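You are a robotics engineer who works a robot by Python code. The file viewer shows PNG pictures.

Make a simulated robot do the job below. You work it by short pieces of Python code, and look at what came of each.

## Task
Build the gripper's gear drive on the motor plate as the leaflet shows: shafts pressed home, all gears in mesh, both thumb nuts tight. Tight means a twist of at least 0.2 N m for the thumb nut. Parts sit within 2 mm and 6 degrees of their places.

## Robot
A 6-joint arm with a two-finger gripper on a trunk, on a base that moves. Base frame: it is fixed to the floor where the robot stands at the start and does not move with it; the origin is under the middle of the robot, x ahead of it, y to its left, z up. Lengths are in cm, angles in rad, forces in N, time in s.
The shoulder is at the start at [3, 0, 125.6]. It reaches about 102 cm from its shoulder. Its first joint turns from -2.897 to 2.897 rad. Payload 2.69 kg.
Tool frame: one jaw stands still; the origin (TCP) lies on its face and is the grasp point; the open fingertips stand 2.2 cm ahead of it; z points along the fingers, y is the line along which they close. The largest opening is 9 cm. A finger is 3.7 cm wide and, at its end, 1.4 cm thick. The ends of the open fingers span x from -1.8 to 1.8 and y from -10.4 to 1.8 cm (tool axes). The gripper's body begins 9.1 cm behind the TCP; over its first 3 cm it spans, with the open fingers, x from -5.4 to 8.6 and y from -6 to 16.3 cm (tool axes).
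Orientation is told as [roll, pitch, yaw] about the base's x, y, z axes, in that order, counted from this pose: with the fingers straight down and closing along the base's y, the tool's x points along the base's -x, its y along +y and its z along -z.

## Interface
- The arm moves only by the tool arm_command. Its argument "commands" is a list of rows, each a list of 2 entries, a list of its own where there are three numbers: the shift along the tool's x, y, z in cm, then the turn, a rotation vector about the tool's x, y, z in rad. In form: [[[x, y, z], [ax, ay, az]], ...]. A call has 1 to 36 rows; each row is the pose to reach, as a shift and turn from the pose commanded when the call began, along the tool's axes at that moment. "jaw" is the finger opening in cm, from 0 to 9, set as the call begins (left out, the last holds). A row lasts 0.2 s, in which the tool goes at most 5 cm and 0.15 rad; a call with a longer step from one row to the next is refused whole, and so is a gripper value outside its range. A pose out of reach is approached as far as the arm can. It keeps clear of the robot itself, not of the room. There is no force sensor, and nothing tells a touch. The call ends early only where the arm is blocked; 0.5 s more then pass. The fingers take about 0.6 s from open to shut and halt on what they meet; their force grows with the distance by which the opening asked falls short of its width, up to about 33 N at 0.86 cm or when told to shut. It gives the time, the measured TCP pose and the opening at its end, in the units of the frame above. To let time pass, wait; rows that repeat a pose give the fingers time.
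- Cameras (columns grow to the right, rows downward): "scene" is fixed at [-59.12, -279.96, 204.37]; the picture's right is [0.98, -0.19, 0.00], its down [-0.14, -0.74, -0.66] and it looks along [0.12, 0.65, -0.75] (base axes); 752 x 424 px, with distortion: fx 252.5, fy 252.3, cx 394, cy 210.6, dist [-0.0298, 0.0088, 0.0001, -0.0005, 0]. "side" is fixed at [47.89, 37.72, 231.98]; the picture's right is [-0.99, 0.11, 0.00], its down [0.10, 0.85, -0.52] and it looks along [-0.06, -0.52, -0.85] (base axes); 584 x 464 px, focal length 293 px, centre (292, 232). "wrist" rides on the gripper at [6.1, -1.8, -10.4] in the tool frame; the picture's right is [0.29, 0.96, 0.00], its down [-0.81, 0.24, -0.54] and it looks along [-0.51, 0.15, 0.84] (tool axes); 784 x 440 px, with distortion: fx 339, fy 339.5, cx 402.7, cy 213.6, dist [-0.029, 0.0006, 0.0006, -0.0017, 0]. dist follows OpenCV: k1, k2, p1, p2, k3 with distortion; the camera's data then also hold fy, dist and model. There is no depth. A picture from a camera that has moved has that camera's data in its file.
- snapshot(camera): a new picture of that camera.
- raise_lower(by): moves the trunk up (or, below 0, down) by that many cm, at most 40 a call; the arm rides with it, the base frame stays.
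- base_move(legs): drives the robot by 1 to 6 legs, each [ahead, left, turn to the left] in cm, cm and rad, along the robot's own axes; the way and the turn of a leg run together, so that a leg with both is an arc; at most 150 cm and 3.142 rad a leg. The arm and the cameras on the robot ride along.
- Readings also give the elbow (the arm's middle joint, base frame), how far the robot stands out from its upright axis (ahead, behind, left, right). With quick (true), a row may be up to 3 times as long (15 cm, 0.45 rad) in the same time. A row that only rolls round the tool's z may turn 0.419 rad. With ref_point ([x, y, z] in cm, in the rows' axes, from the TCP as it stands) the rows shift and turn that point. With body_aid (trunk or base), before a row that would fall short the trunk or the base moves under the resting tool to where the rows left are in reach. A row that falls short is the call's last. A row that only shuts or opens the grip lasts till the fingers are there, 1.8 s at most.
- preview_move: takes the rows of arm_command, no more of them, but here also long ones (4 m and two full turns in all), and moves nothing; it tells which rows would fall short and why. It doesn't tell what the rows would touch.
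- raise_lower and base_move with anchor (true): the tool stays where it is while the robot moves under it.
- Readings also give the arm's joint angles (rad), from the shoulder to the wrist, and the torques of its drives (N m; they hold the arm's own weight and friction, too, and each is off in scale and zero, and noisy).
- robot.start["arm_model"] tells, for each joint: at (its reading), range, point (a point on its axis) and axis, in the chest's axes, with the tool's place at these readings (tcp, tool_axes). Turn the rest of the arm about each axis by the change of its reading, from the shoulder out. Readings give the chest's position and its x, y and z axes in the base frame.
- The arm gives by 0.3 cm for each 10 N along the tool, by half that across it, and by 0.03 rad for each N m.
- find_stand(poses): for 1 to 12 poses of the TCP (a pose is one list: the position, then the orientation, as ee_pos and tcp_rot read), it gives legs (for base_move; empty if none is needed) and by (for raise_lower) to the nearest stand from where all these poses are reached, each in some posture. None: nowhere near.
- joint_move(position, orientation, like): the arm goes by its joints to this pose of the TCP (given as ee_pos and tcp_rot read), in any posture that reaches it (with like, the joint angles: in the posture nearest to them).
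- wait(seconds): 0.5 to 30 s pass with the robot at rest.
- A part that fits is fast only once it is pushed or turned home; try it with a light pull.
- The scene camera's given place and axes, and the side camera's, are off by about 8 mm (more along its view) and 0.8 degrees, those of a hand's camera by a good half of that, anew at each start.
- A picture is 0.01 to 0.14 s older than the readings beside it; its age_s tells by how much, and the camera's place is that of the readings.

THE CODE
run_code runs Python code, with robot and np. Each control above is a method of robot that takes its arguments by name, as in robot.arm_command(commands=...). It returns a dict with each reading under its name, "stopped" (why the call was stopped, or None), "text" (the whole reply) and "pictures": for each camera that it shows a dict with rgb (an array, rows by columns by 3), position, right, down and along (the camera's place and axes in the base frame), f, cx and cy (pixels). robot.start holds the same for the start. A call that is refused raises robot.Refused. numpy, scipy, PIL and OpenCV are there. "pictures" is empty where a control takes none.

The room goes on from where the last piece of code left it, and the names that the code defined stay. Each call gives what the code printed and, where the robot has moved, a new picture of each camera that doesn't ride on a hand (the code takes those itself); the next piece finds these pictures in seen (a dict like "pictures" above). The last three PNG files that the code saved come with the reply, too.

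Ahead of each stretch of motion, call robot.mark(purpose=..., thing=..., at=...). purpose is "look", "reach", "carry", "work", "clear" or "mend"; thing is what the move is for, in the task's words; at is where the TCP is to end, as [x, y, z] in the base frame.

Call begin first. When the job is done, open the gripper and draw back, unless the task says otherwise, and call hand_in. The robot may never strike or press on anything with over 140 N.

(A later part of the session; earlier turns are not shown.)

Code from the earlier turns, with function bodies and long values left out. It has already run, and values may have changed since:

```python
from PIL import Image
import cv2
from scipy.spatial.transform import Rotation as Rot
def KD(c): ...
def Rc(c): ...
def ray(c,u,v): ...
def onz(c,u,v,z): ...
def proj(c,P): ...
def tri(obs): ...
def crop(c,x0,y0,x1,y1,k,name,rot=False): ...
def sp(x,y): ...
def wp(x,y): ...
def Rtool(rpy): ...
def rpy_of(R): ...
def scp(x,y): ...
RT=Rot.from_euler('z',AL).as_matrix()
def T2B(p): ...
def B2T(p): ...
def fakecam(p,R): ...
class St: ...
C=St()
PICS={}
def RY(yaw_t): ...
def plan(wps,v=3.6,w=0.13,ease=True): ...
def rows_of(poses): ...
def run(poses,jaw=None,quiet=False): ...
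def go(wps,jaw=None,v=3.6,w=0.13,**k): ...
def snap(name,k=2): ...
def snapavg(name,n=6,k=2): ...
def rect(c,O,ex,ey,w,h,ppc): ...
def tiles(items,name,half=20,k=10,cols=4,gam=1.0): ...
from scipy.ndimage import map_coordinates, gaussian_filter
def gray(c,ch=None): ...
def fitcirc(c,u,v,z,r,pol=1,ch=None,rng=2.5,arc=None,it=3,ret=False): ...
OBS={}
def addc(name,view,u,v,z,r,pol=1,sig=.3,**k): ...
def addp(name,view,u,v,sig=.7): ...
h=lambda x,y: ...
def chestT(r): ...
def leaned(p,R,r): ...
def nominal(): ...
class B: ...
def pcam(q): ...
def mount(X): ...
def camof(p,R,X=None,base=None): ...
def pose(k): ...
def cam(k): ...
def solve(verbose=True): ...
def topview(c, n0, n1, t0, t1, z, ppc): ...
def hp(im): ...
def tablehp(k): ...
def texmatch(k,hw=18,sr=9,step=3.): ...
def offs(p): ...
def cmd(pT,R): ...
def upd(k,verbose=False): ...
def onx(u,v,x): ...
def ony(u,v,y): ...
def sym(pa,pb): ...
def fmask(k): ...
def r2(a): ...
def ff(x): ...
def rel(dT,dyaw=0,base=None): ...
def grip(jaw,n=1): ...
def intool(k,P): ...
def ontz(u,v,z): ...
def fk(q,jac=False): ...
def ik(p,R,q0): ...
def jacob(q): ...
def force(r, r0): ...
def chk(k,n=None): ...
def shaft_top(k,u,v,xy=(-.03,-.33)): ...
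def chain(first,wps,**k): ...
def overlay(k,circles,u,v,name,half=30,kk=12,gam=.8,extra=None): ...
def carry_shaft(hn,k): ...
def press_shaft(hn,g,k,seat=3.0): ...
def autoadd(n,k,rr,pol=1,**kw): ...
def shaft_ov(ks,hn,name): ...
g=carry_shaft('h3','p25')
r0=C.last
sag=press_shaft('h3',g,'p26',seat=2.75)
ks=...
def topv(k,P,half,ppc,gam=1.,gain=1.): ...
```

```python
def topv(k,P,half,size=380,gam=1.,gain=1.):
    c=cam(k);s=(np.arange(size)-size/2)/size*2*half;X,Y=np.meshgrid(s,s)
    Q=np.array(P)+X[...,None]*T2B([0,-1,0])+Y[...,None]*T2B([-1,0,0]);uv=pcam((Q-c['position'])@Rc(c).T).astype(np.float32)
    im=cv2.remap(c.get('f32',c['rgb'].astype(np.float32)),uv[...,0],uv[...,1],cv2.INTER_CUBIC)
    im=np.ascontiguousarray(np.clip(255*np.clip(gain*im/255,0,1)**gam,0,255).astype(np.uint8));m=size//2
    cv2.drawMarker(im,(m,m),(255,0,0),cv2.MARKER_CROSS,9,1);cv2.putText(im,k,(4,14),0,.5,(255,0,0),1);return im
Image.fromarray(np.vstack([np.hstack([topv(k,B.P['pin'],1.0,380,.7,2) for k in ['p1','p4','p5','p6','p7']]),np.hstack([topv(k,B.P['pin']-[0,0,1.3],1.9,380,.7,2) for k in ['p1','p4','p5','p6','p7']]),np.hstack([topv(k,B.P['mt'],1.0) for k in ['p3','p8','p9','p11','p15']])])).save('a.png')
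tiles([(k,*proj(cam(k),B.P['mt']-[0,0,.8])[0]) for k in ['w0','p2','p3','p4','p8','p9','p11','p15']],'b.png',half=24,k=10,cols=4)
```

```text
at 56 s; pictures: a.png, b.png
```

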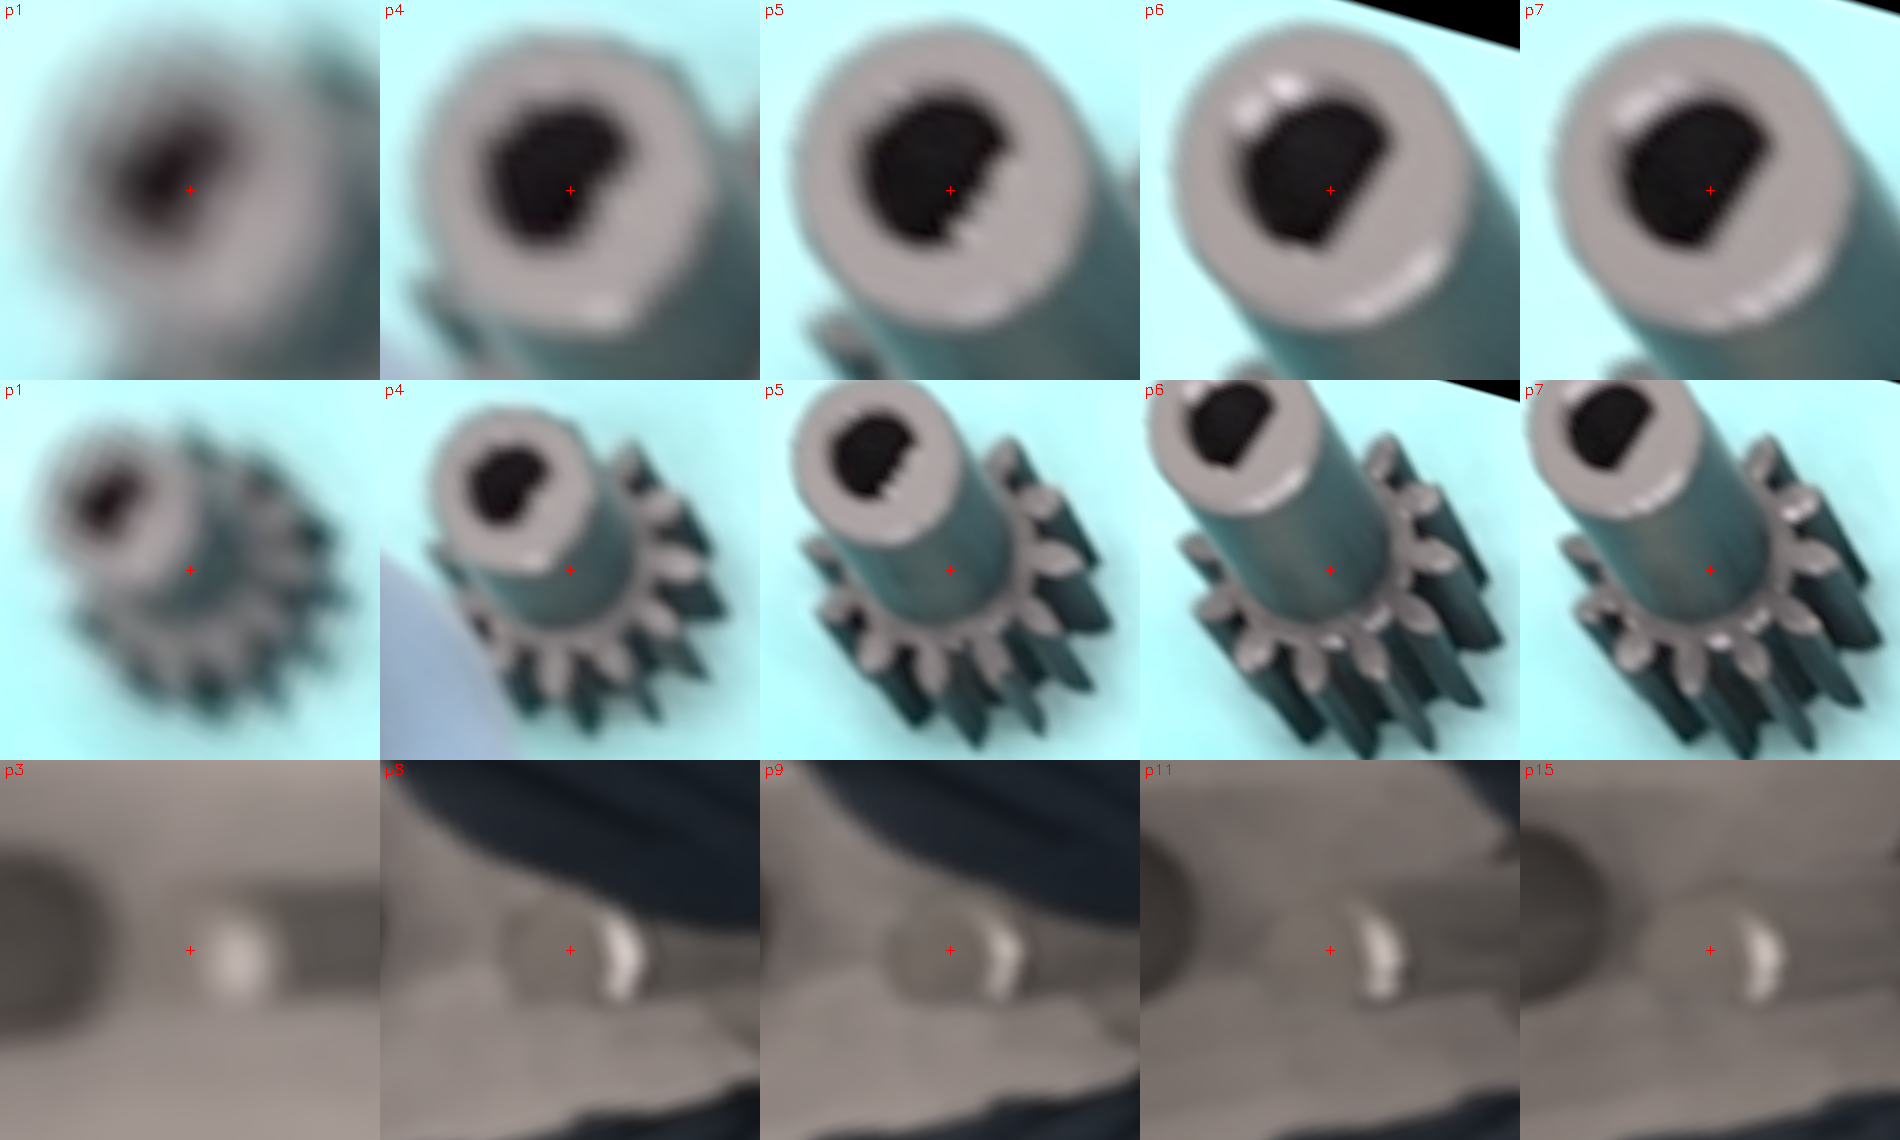

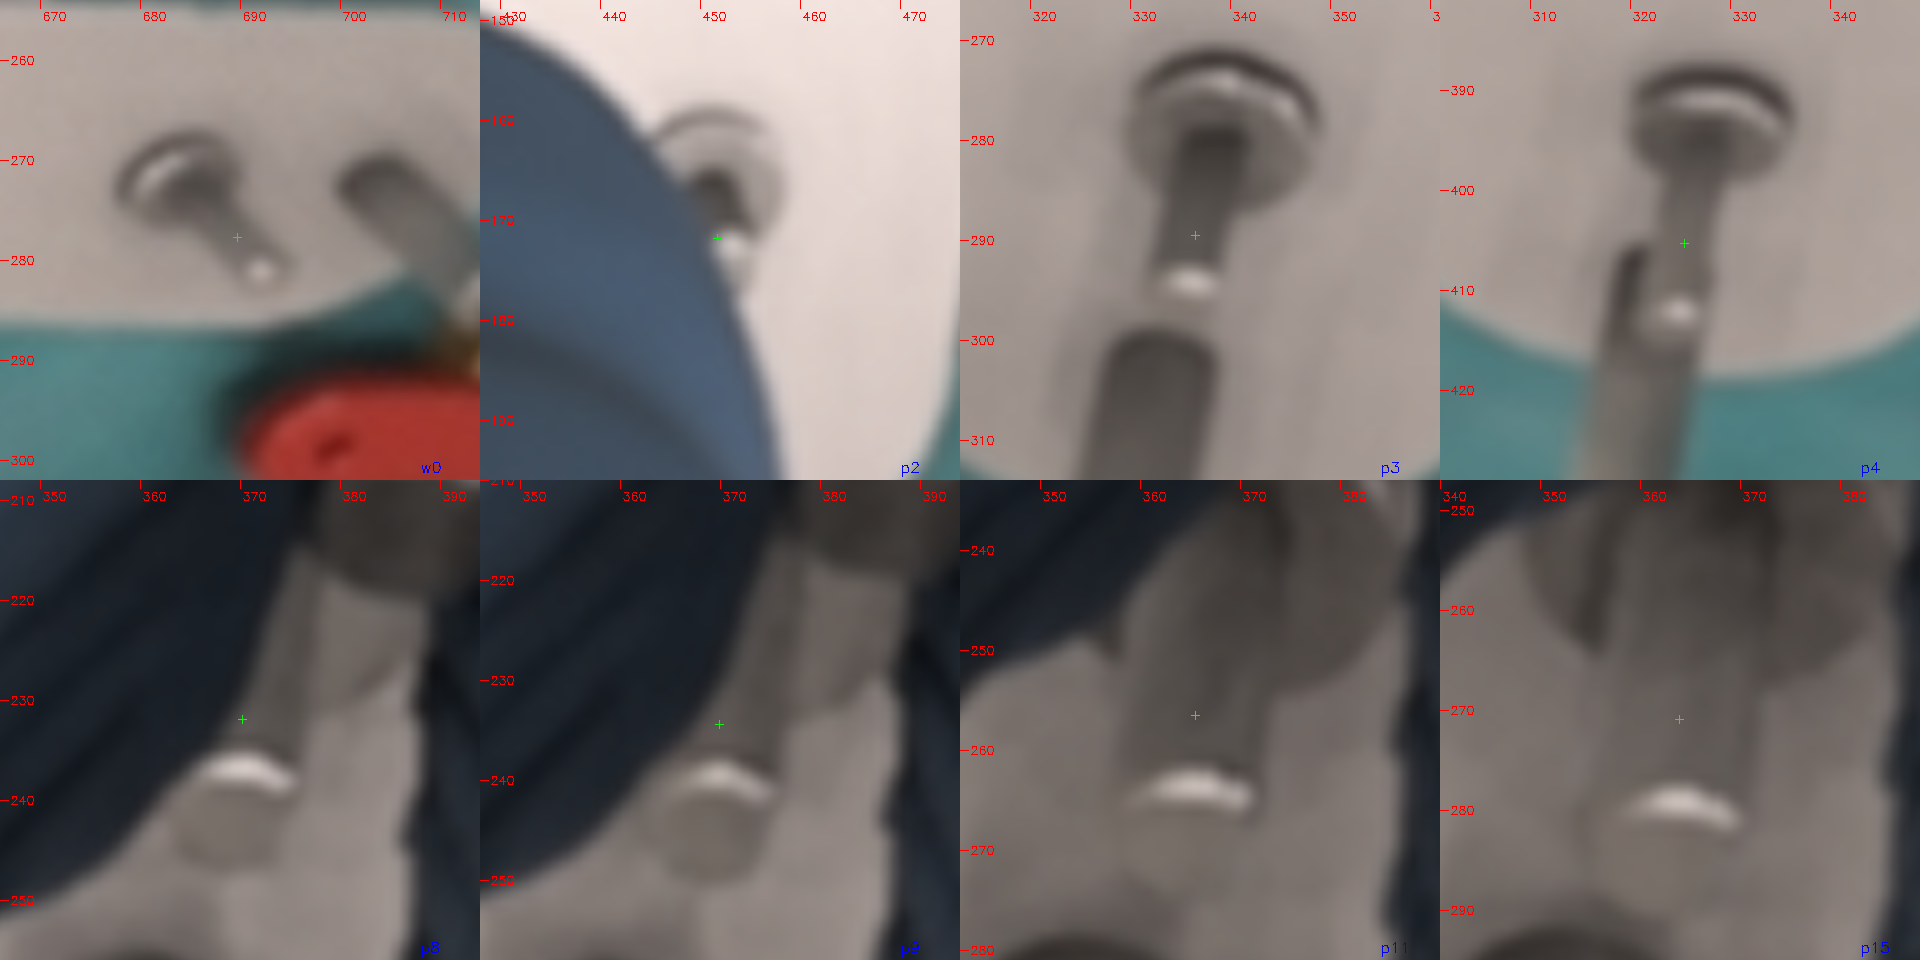

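```python
def topf(k,P,half,size=380):
    c=cam(k);s=(np.arange(size)-size/2)/size*2*half;X,Y=np.meshgrid(s,s)
    Q=np.array(P)+X[...,None]*T2B([0,-1,0])+Y[...,None]*T2B([-1,0,0]);uv=pcam((Q-c['position'])@Rc(c).T).astype(np.float32)
    return cv2.remap(gray(c).astype(np.float32),uv[...,0],uv[...,1],cv2.INTER_CUBIC)
def stretch(g,k,half,rr=.4,w=.13):
    m=g.shape[0]//2;v=np.median(g[m-30:m+30,m-40:m+10]);im=np.clip((np.log(np.maximum(g,1)/v))/w*128+128,0,255).astype(np.uint8);im=np.ascontiguousarray(np.dstack([im]*3))
    for a in np.linspace(0,2*np.pi,24,endpoint=False): cv2.circle(im,(int(m+rr/half*m*np.cos(a)),int(m+rr/half*m*np.sin(a))),1,(255,0,0),-1)
    cv2.drawMarker(im,(m,m),(255,0,0),cv2.MARKER_CROSS,9,1);cv2.putText(im,k,(4,14),0,.5,(255,0,0),1);return im
u=(B.P['h1']-B.P['h3']);u/=np.linalg.norm(u);print(B2T(B.P['h1']+u*3.9))
MT=B.P['mt'].copy()
ks=['p8','p9','p10','p11','p12','p13','p14','p15','p19','p20']
G=[topf(k,MT,.9) for k in ks]
rows=[np.hstack([stretch(g,k,.9) for g,k in zip(G[i:i+5],ks[i:i+5])]) for i in (0,5)]
ks2=['p25','p26','p3'];rows.append(np.hstack([stretch(np.mean(G[:3],0),'m1',.9),stretch(np.mean(G[3:8],0),'m2',.9,w=.08)]+[stretch(topf(k,MT,.9),k,.9) for k in ks2]))
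Image.fromarray(np.vstack(rows)).save('a.png')
crop(PICS['p2'],100,90,170,160,14,'b.png')
```

```text
[50.33  -9.602 91.557]
at 56 s; pictures: a.png, b.png
```

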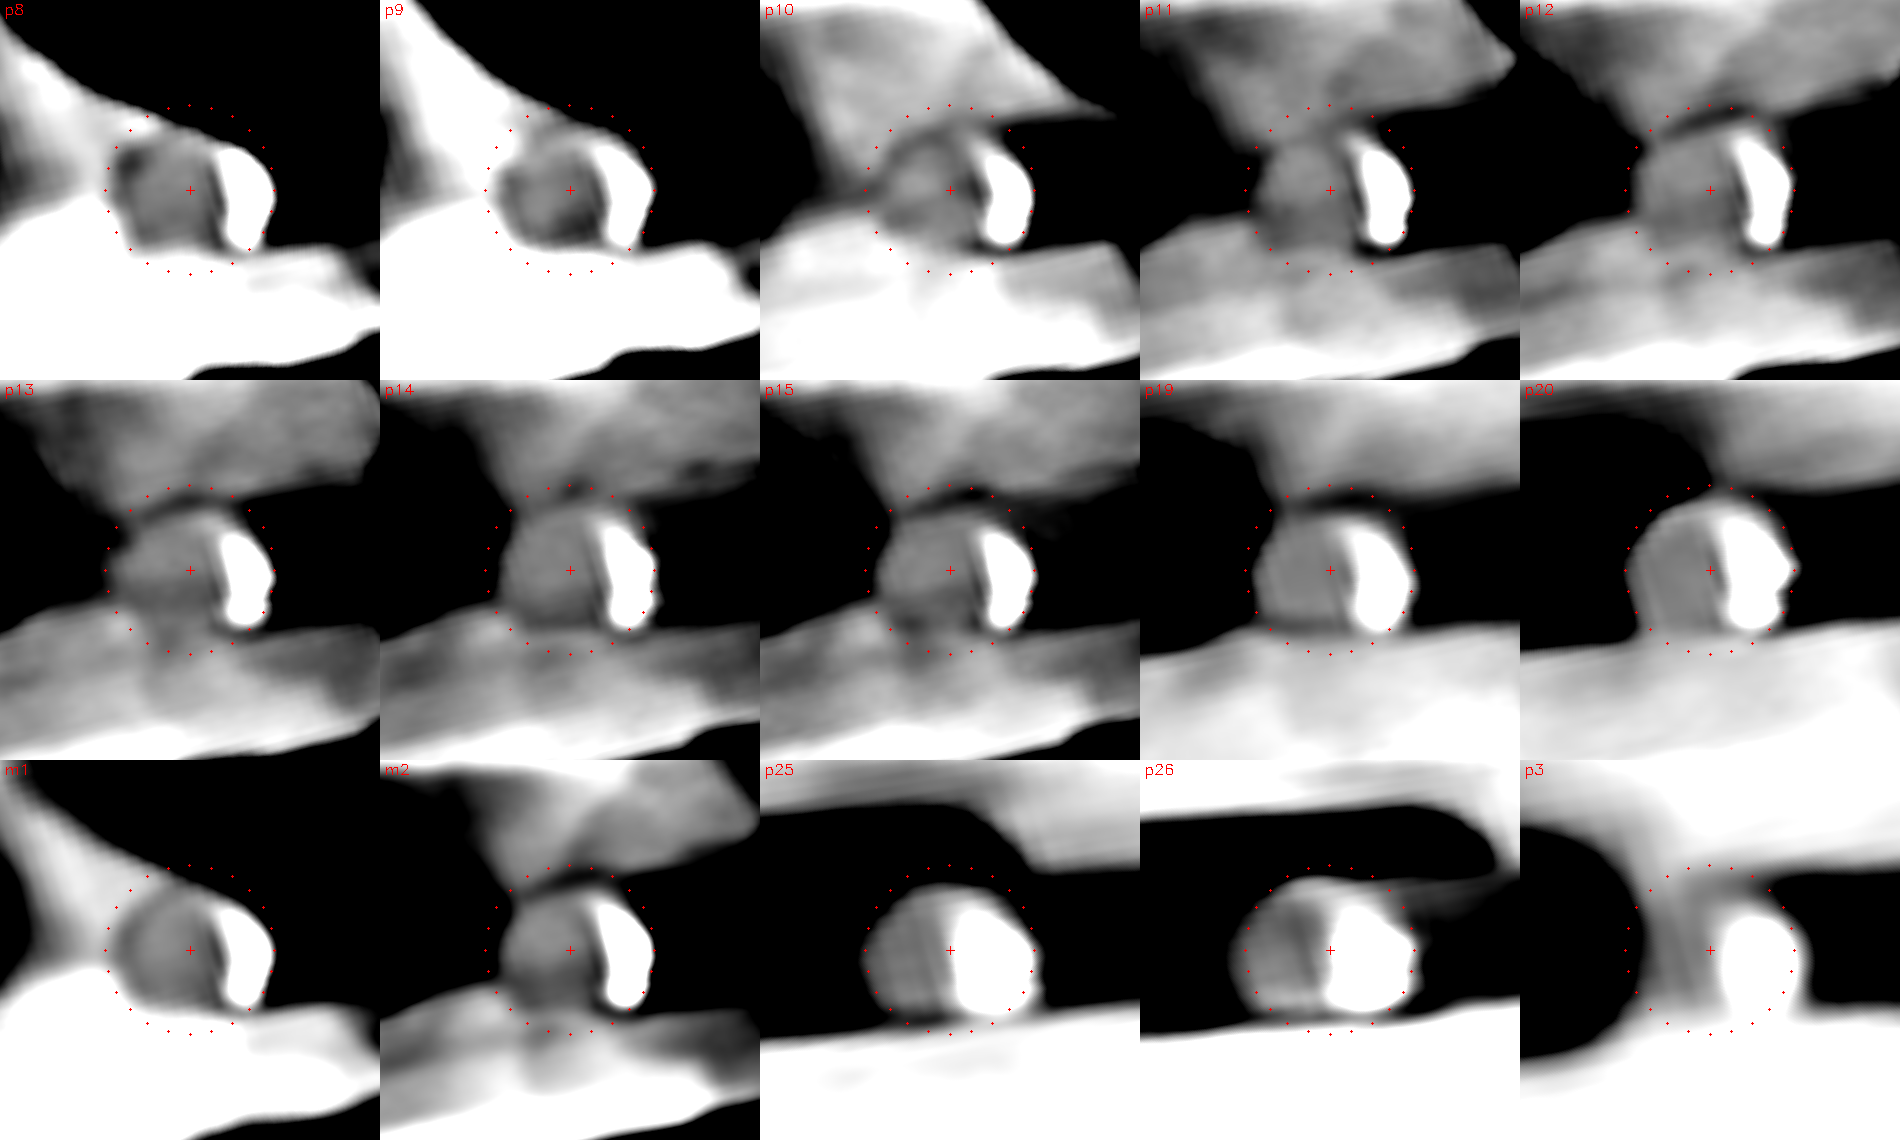

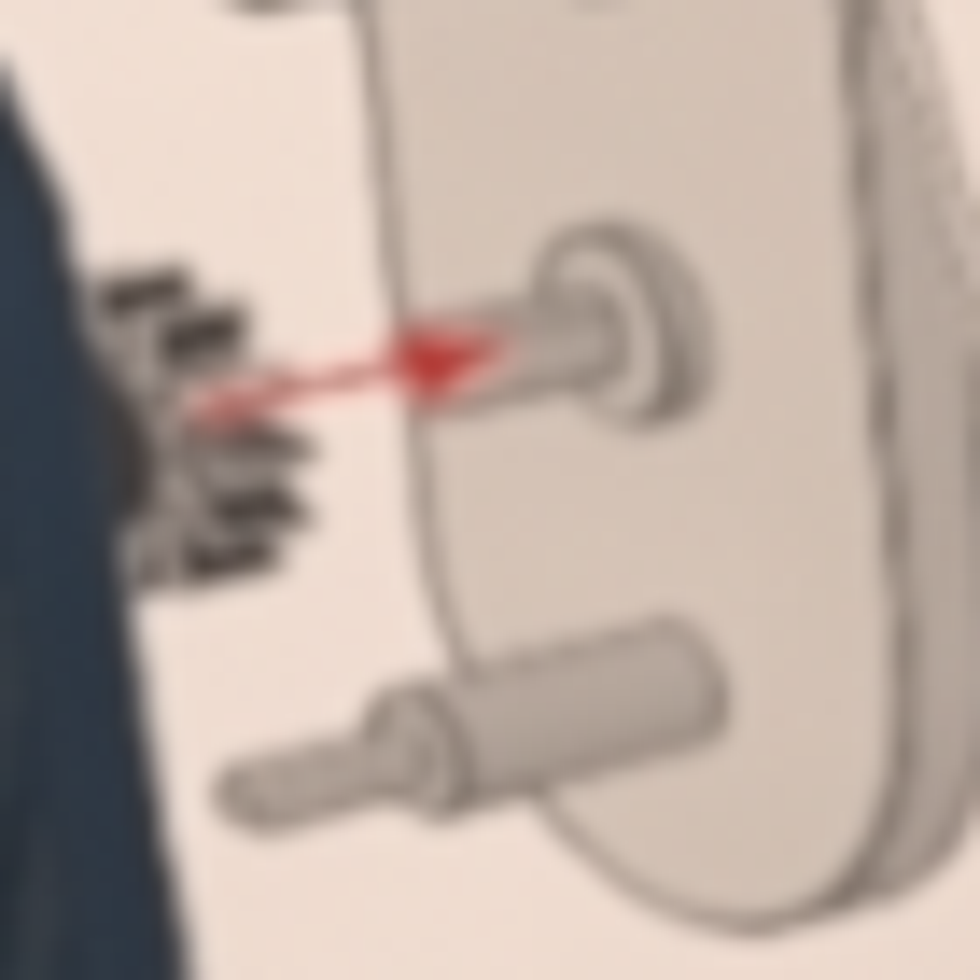

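```python
del OBS['pin'];B.P.pop('pin')
robot.mark(purpose="clear",thing="shaft",at=(C.p+T2B([-.25,0,4.5])).tolist())
r=run([rel([0,0,-.15]),rel([-.08,0,-.12]),rel([-.15,0,.2]),rel([-.2,0,1.8]),rel([-.2,0,4.5])],jaw=1.6)
PINT=np.array([67.44,-36.46,87.75]);YP=np.radians(90+58)
def tcp_for(cT,yaw,xy,z):   # TCP (table frame) that puts point cT at tool xy
    R=RT.T@RY(yaw);p=np.array(cT,float)-R@np.array([xy[0],xy[1],0]);p[2]=z;return p
robot.mark(purpose="reach",thing="pinion",at=T2B(tcp_for(PINT,YP,(0,-.75),88.5)).tolist())
r=go([cmd([53,-26,100],RY(1.75)),cmd(tcp_for(PINT,YP,(0,-1.2),97)+[-2.5,1,0],RY(YP-.12)),cmd(tcp_for(PINT,YP,(0,-1.2),92.5),RY(YP))],jaw=2.8)
c=snapavg('q1');upd('q1')
Image.fromarray(np.hstack([topv('q1',T2B(PINT),1.0,500,.7,2),topv('q1',T2B(PINT-[0,0,1.3]),1.9,500,.7,2)])).save('a.png')
```

```text
t=57.1 T-pos [ 49.598 -22.271  98.95 ] meas-cmd [-0.212 -0.03   0.087] rot [-0.004  0.002 -0.002] jaw 1.61 stopped None
   q [-0.091, 0.559, 0.0, 2.316, -0.002, 0.265, -1.484] tau [0.15, -12.45, -1.41, -4.84, -0.02, 0.19, -0.05] chest z 125.57
t=60.1 T-pos [ 66.479 -37.634  92.39 ] meas-cmd [-0.365 -0.042  0.021] rot [-0.002  0.    -0.003] jaw 2.8 stopped None
   q [0.211, 0.918, 0.0, 1.709, 0.005, 0.511, -2.801] tau [-0.09, -18.26, -1.37, -6.02, -0.09, -0.03, -0.07] chest z 125.59
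q1 matches 27 [-0.083  0.093]
mount [-0.138  0.21  -0.013] +- [0.036 0.037 0.37 ] rot [ 4.257 -2.226 -5.388] +- [0.565 0.502 0.797] off [-0.12  -0.242  0.089] table 85.623 prior rms [0.882 0.613 0.817 0.505 1.062 0.402]
px rms hand 0.19113857683994734 tex 0.11686079965849672 130 bad []
pose q1 [ 66.66  -37.623  92.428] tilt [ 0.001 -0.002  1.01 ]
at 60 s; pictures: scene, side, q1.png, a.png
```

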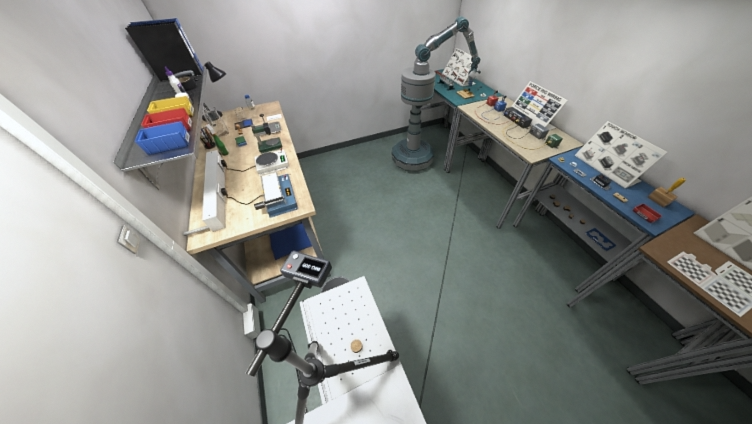

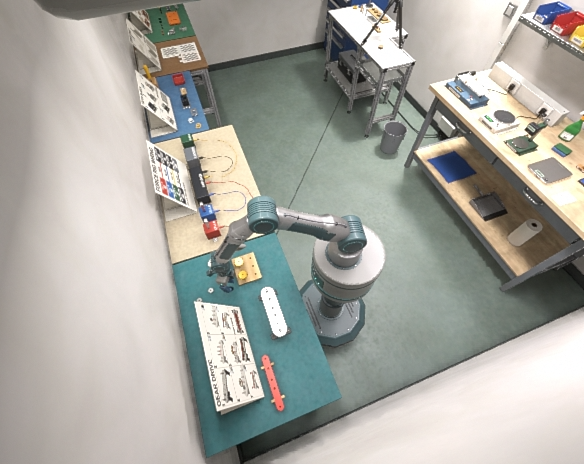

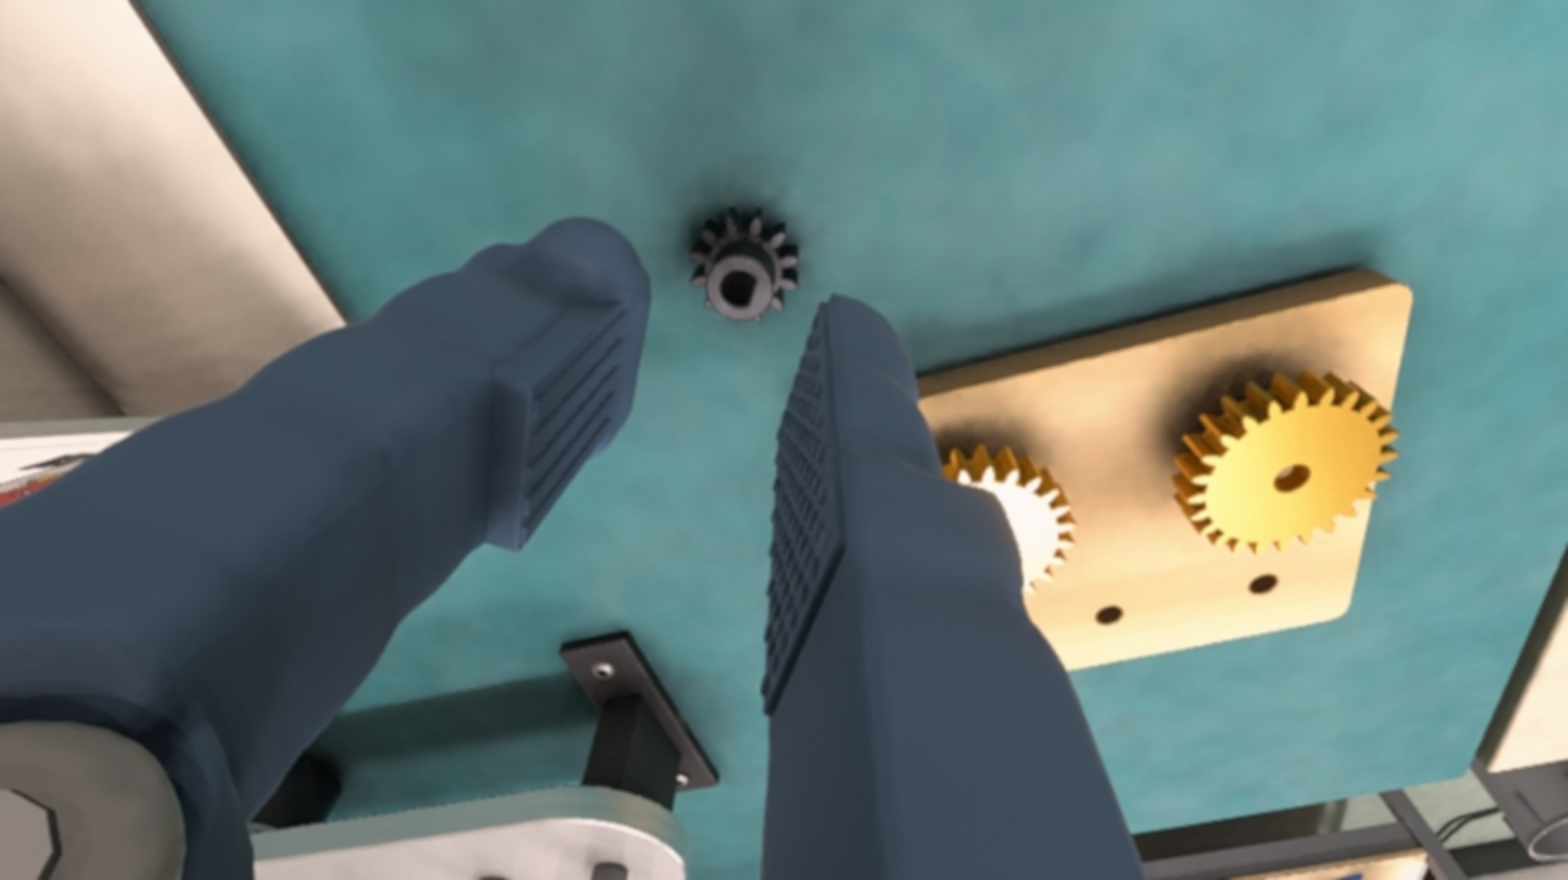

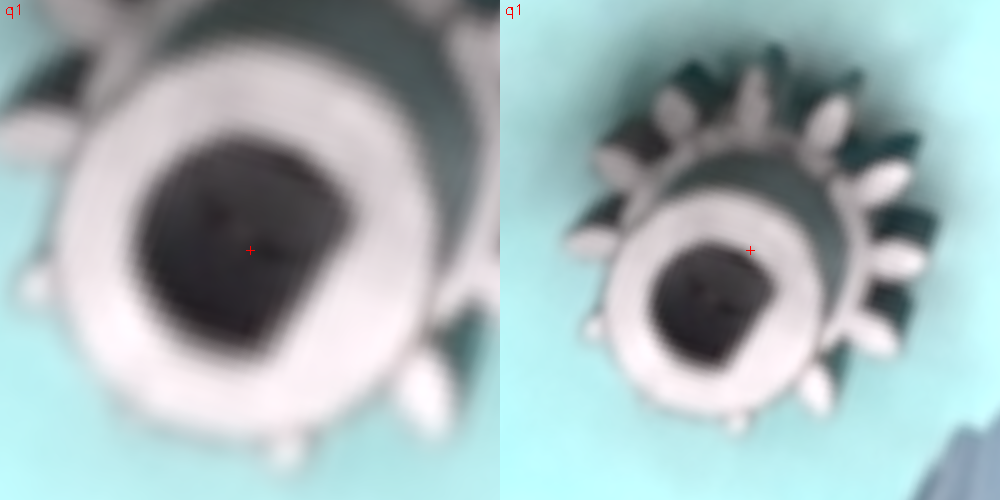

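```python
L=[]
for k in ['q1','p5','p7']:
    u,v=proj(cam(k),T2B(PINT))[0];L.append(addc('pin',k,u,v,87.75,.78,-1,ch=[1,0,0] if k!='q1' else [1,-.3,0],rng=1.5,arc=(170,30) if k=='q1' else (170,80),sig=.5))
u,v=proj(cam('q1'),T2B(PINT))[0];L.append(addc('pin','q1',u,v,87.75,.45,1,arc=(100,300),rng=2,sig=.4))
L.append(autoadd('y1','q1',.44));L.append(addp('scBR','q1',301.0,335.0,.8))
tiles(L,'a.png',half=22,k=7,cols=6,gam=.7)
solve(False);PINT=B2T(B.P['pin']);print(PINT,intool('q1',B.P['pin']))
def phase(k,P,N,r0_,r1_,ch=(1,0,0),arc=None,mask=None):
    c=cam(k);g=gray(c,ch);th=np.linspace(-np.pi,np.pi,720,endpoint=False);rr=np.linspace(r0_,r1_,6)
    Q=np.array(P)+(rr[:,None,None]*np.stack([np.cos(th),np.sin(th),0*th],-1)[None])@RT.T;uv=pcam((Q-c['position'])@Rc(c).T)
    s=map_coordinates(g,[uv[...,1],uv[...,0]],order=3,mode='nearest').mean(0)
    s=s-gaussian_filter(s,720/N*.6,mode='wrap');z=s*np.exp(1j*N*th)
    seg=z.reshape(12,60).sum(1);return np.degrees(np.angle(seg))/N,abs(seg)/30
print(np.round(phase('q1',B.P['pin']-[0,0,1.3],12,1.05,1.3),1))
```

```text
pin q1 [369.521 142.983   0.748   0.197]
pin p5 [ 96.583 115.773   0.724   0.138]
pin p7 [ 30.014 149.717   0.755   0.168]
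pin q1 [369.324 144.189   0.452   0.02 ]
y1 q1 [645.476 238.771   0.433   0.098]
mount [-0.141  0.212 -0.014] +- [0.036 0.036 0.37 ] rot [ 4.276 -2.242 -5.37 ] +- [0.556 0.502 0.796] off [-0.119 -0.242  0.089] table 85.624 prior rms [0.88  0.614 0.817 0.508 1.062 0.403]
px rms hand 0.19338841160654915 tex 0.1162415716590317 130 bad []
[ 67.446 -36.45   87.725] [ 0.041 -1.405  4.703]
[[-4.4 -6.7 -5.6 -4.5 -3.5 -2.2 -1.4 -0.8  0.6  0.7 12.5 -6.9]
 [20.3 44.  54.9 53.5 39.8 25.1 20.9 23.3 26.8  8.2  6.   5.2]]
at 60 s; pictures: a.png
```

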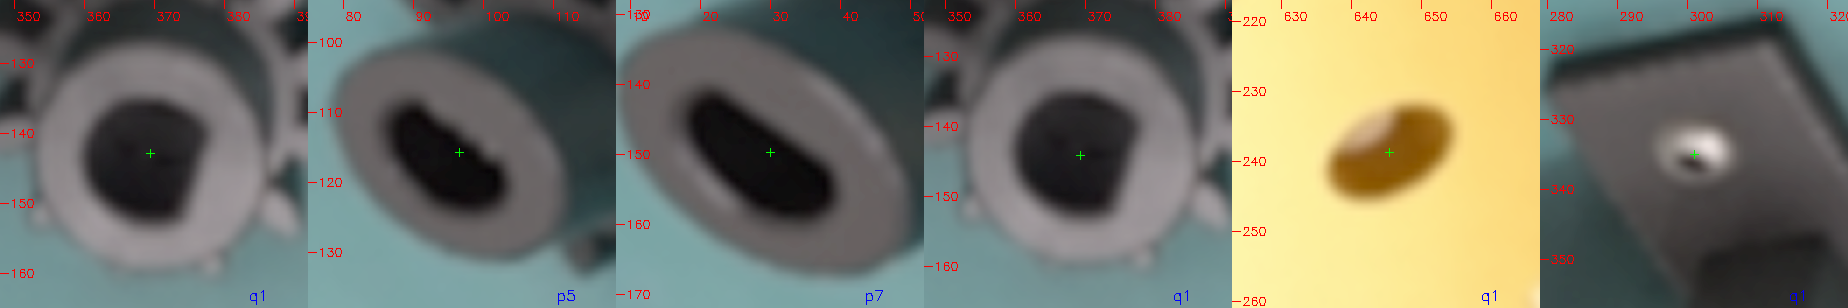

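```python
def relt(dxyz,base=None,dyaw=0):   # shift along the tool's x,y (kept horizontal) and down by z
    p,R=base or (C.p,C.R);d=R@np.array([dxyz[0],dxyz[1],0]);d[2]=-dxyz[2];return p+d,Rot.from_euler('z',dyaw).as_matrix()@R
g=intool('q1',B.P['pin']);r0=C.last
r=go([relt([g[0],g[1]+1.15,1.6]),relt([g[0],g[1]+1.0,3.1]),relt([g[0],g[1]+.85,g[2]-.85])],v=1.3)
print(force(r,r0))
c=snapavg('q2',k=0);upd('q2');g=intool('q2',B.P['pin']);print(g)
Image.fromarray(np.hstack([topv('q2',B.P['pin'],1.0,500,.7,2),topv('q2',B.P['pin']-[0,0,1.3],1.9,500,.7,2)])).save('a.png')
```

```text
t=61.4 T-pos [ 66.998 -36.948  88.51 ] meas-cmd [-0.175  0.195 -0.006] rot [-0.001  0.002 -0.003] jaw 2.8 stopped None
   q [0.199, 1.0, 0.0, 1.669, 0.007, 0.468, -2.791] tau [-0.03, -18.93, -1.55, -5.83, 0.02, 0.01, -0.12] chest z 125.59
[ 0.481 -0.136 -1.274]
q2 matches 14 [-0.065  0.156]
mount [-0.138  0.197 -0.009] +- [0.03  0.031 0.37 ] rot [ 4.209 -2.185 -5.447] +- [0.513 0.473 0.765] off [-0.131 -0.234  0.086] table 85.618 prior rms [0.897 0.605 0.821 0.494 1.069 0.421]
px rms hand 0.1957345334928045 tex 0.11883835658738917 131 bad []
pose q2 [ 67.097 -37.092  88.572] tilt [ 0.002 -0.001  1.01 ]
[-0.031 -0.737  0.855]
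at 61 s; pictures: scene, side, a.png
```

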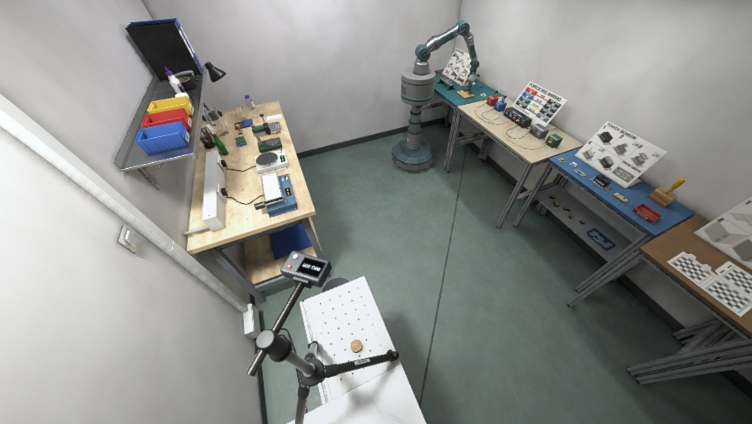

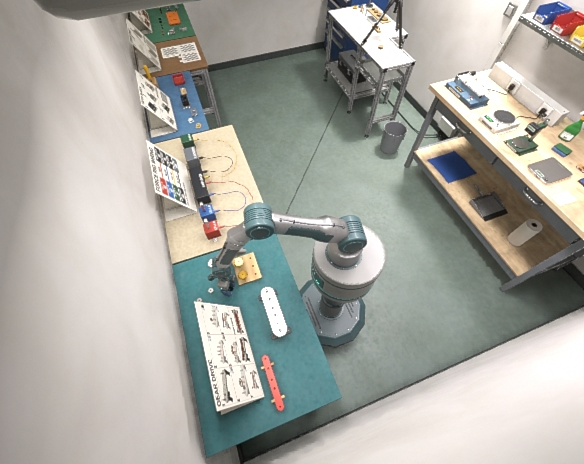

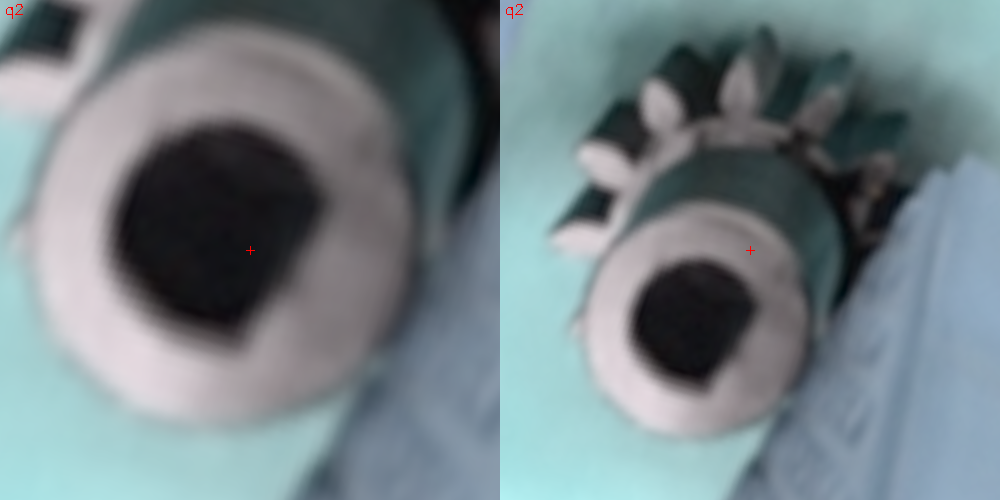

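```python
r=grip(0)
c=chk('q3')
robot.mark(purpose="carry",thing="pinion",at=T2B([49.5,-9.6,94.95]).tolist())
def inhand(k,u,v,zt,rr,pol,**kw):
    c=dict(PICS[k]);Rv=np.diag([1.,-1,-1]);cc=camof(np.zeros(3),Rv,base=c)
    a=fitcirc(cc,u,v,-zt,rr,pol,**kw);P=Rv@onz(cc,a[0],a[1],-zt);return P,a
TC=camof(np.zeros(3),np.eye(3));u,v=proj(TC,[-.03,-.78,.855])[0]
print(inhand('q2',u,v,.855,.45,1,arc=(100,300)),inhand('q3',u,v,.855,.45,1,arc=(100,300)))
tiles([('q2',380,180),('q3',380,180)],'a.png',half=55,k=8,cols=2,gam=.6)
```

```text
t=62.2 T-pos [ 66.971 -36.932  88.74 ] meas-cmd [-0.202  0.212  0.224] rot [-0.001  0.002 -0.003] jaw 0.0 stopped None
   q [0.201, 1.0, 0.0, 1.669, 0.007, 0.471, -2.793] tau [-0.06, -18.56, -1.37, -6.14, -0.02, 0.12, -0.06] chest z 125.59
q3 matches 11 [-0.083  0.216]
mount [-0.143  0.22  -0.009] +- [0.029 0.029 0.37 ] rot [ 4.316 -2.159 -5.281] +- [0.492 0.461 0.753] off [-0.133 -0.228  0.087] table 85.626 prior rms [0.899 0.597 0.819 0.501 1.067 0.418]
px rms hand 0.19374298786322386 tex 0.11771841649294856 132 bad []
pose q3 [ 67.092 -37.073  88.654] tilt [ 0.002 -0.001  1.01 ]
(array([-0.047, -0.841,  0.855]), (np.float64(375.39611880042384), np.float64(187.16257984335905), np.float64(0.45731214494171857), np.float64(0.07820936528634799))) (array([ 0.025, -0.829,  0.855]), (np.float64(376.17950535614995), np.float64(185.60768582174276), np.float64(0.43464882097444246), np.float64(0.6158293103796337)))
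at 62 s; pictures: scene, side, a.png
```

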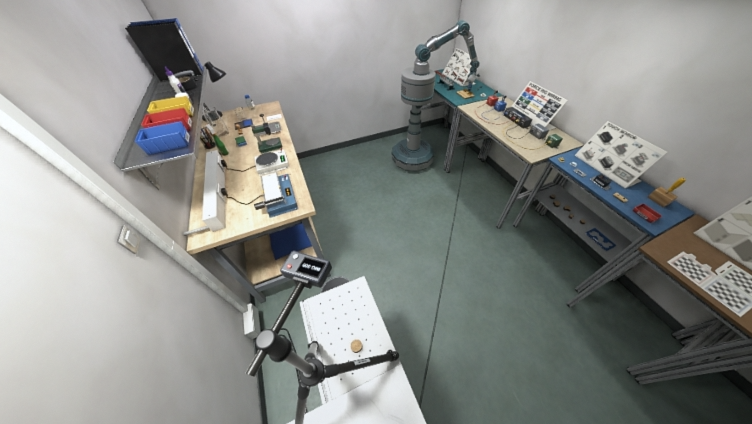

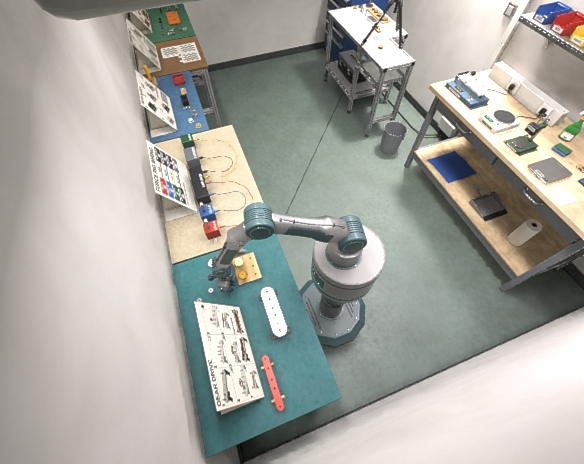

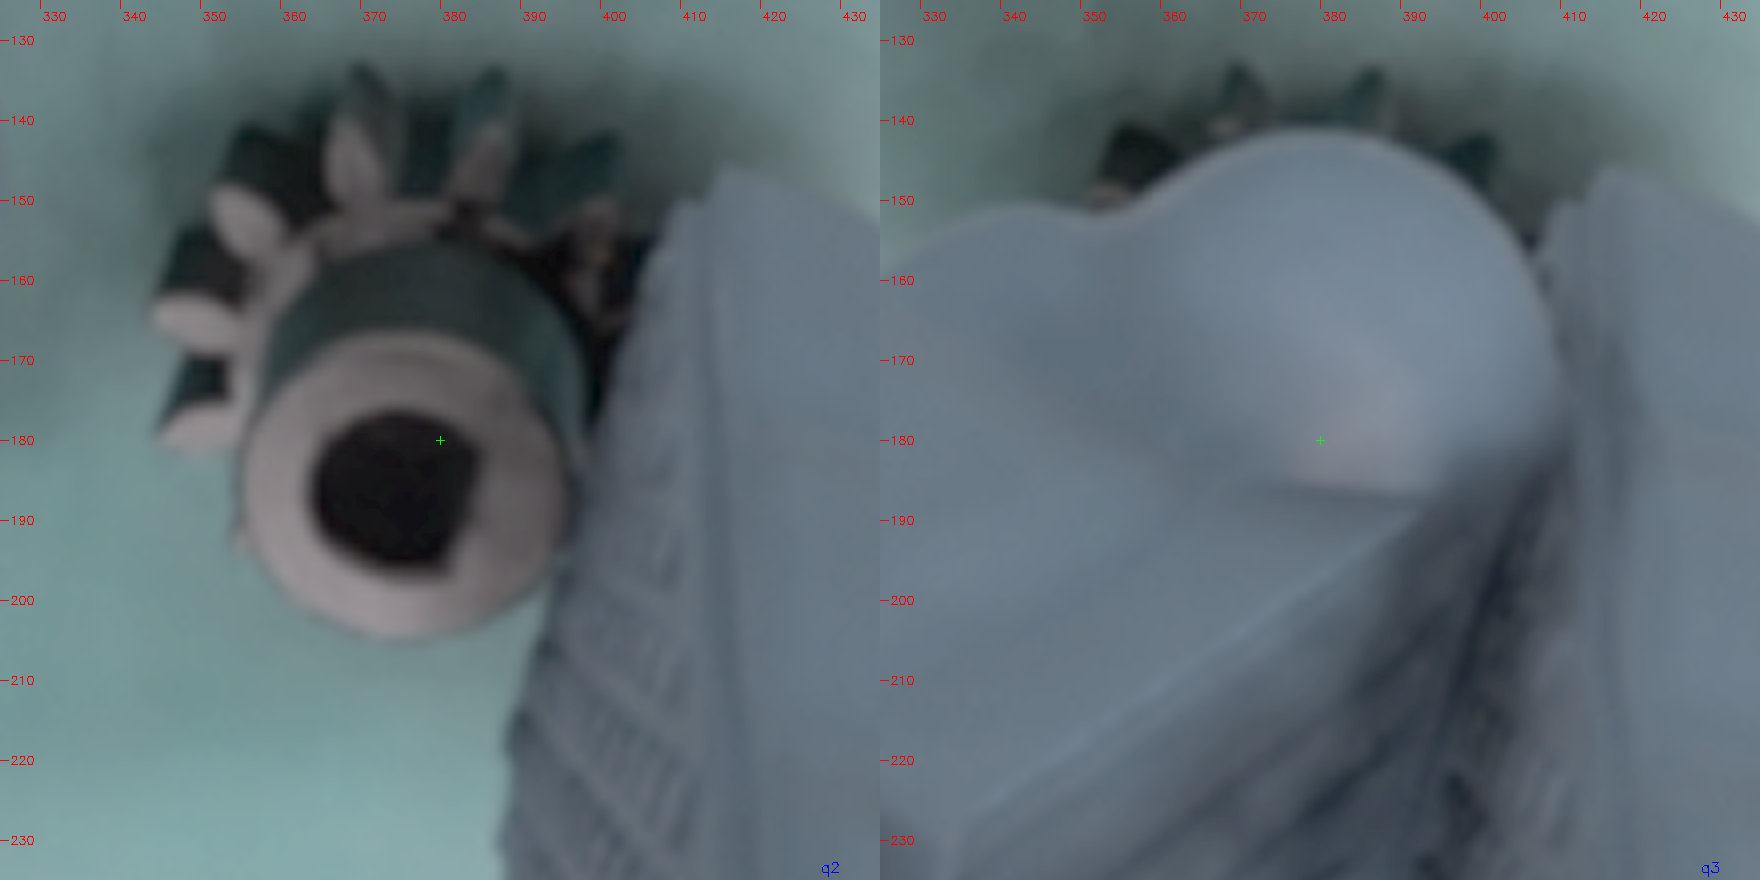

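```python
TC=camof(np.zeros(3),np.eye(3))
ks=['p2','p3','q1','p5','p6','p7','q3']
T=[]
for k in ks:
    j=PICS[k]['jaw'];u={9:45,4.5:235}.get(round(j,1),380-j*31);v={9:150,4.5:170}.get(round(j,1),210-j*8)
    u0,v0=int(u)-70,int(v)-100
    t=cv2.warpAffine(PICS[k]['f32'],np.array([[3,0,-u0*3],[0,3,-v0*3]],float),(480,600),flags=cv2.INTER_CUBIC);t=np.ascontiguousarray(np.clip((t-20)*2.2,0,255).astype(np.uint8))
    for x in range(u0,u0+160):
        if x%20==0: cv2.line(t,((x-u0)*3,0),((x-u0)*3,8),(255,0,0),1);cv2.putText(t,str(x),((x-u0)*3+2,20),0,.4,(255,0,0),1)
    for y in range(v0,v0+200):
        if y%20==0: cv2.line(t,(0,(y-v0)*3),(8,(y-v0)*3),(255,0,0),1);cv2.putText(t,str(y),(10,(y-v0)*3+4),0,.4,(255,0,0),1)
    cv2.putText(t,'%s %.2f'%(k,j),(330,590),0,.6,(255,255,0),1);T.append(t)
T.append(0*T[0]);Image.fromarray(np.vstack([np.hstack(T[:4]),np.hstack(T[4:])])).save('a.png')
s=robot.snapshot(camera='side')['pictures']['side'];crop(s,195,245,265,315,14,'b.png')
Image.fromarray(PICS['q3']['rgb']).resize((1568,880),Image.BICUBIC).save('c.png')
```

```text
at 62 s; pictures: a.png, b.png, c.png
```

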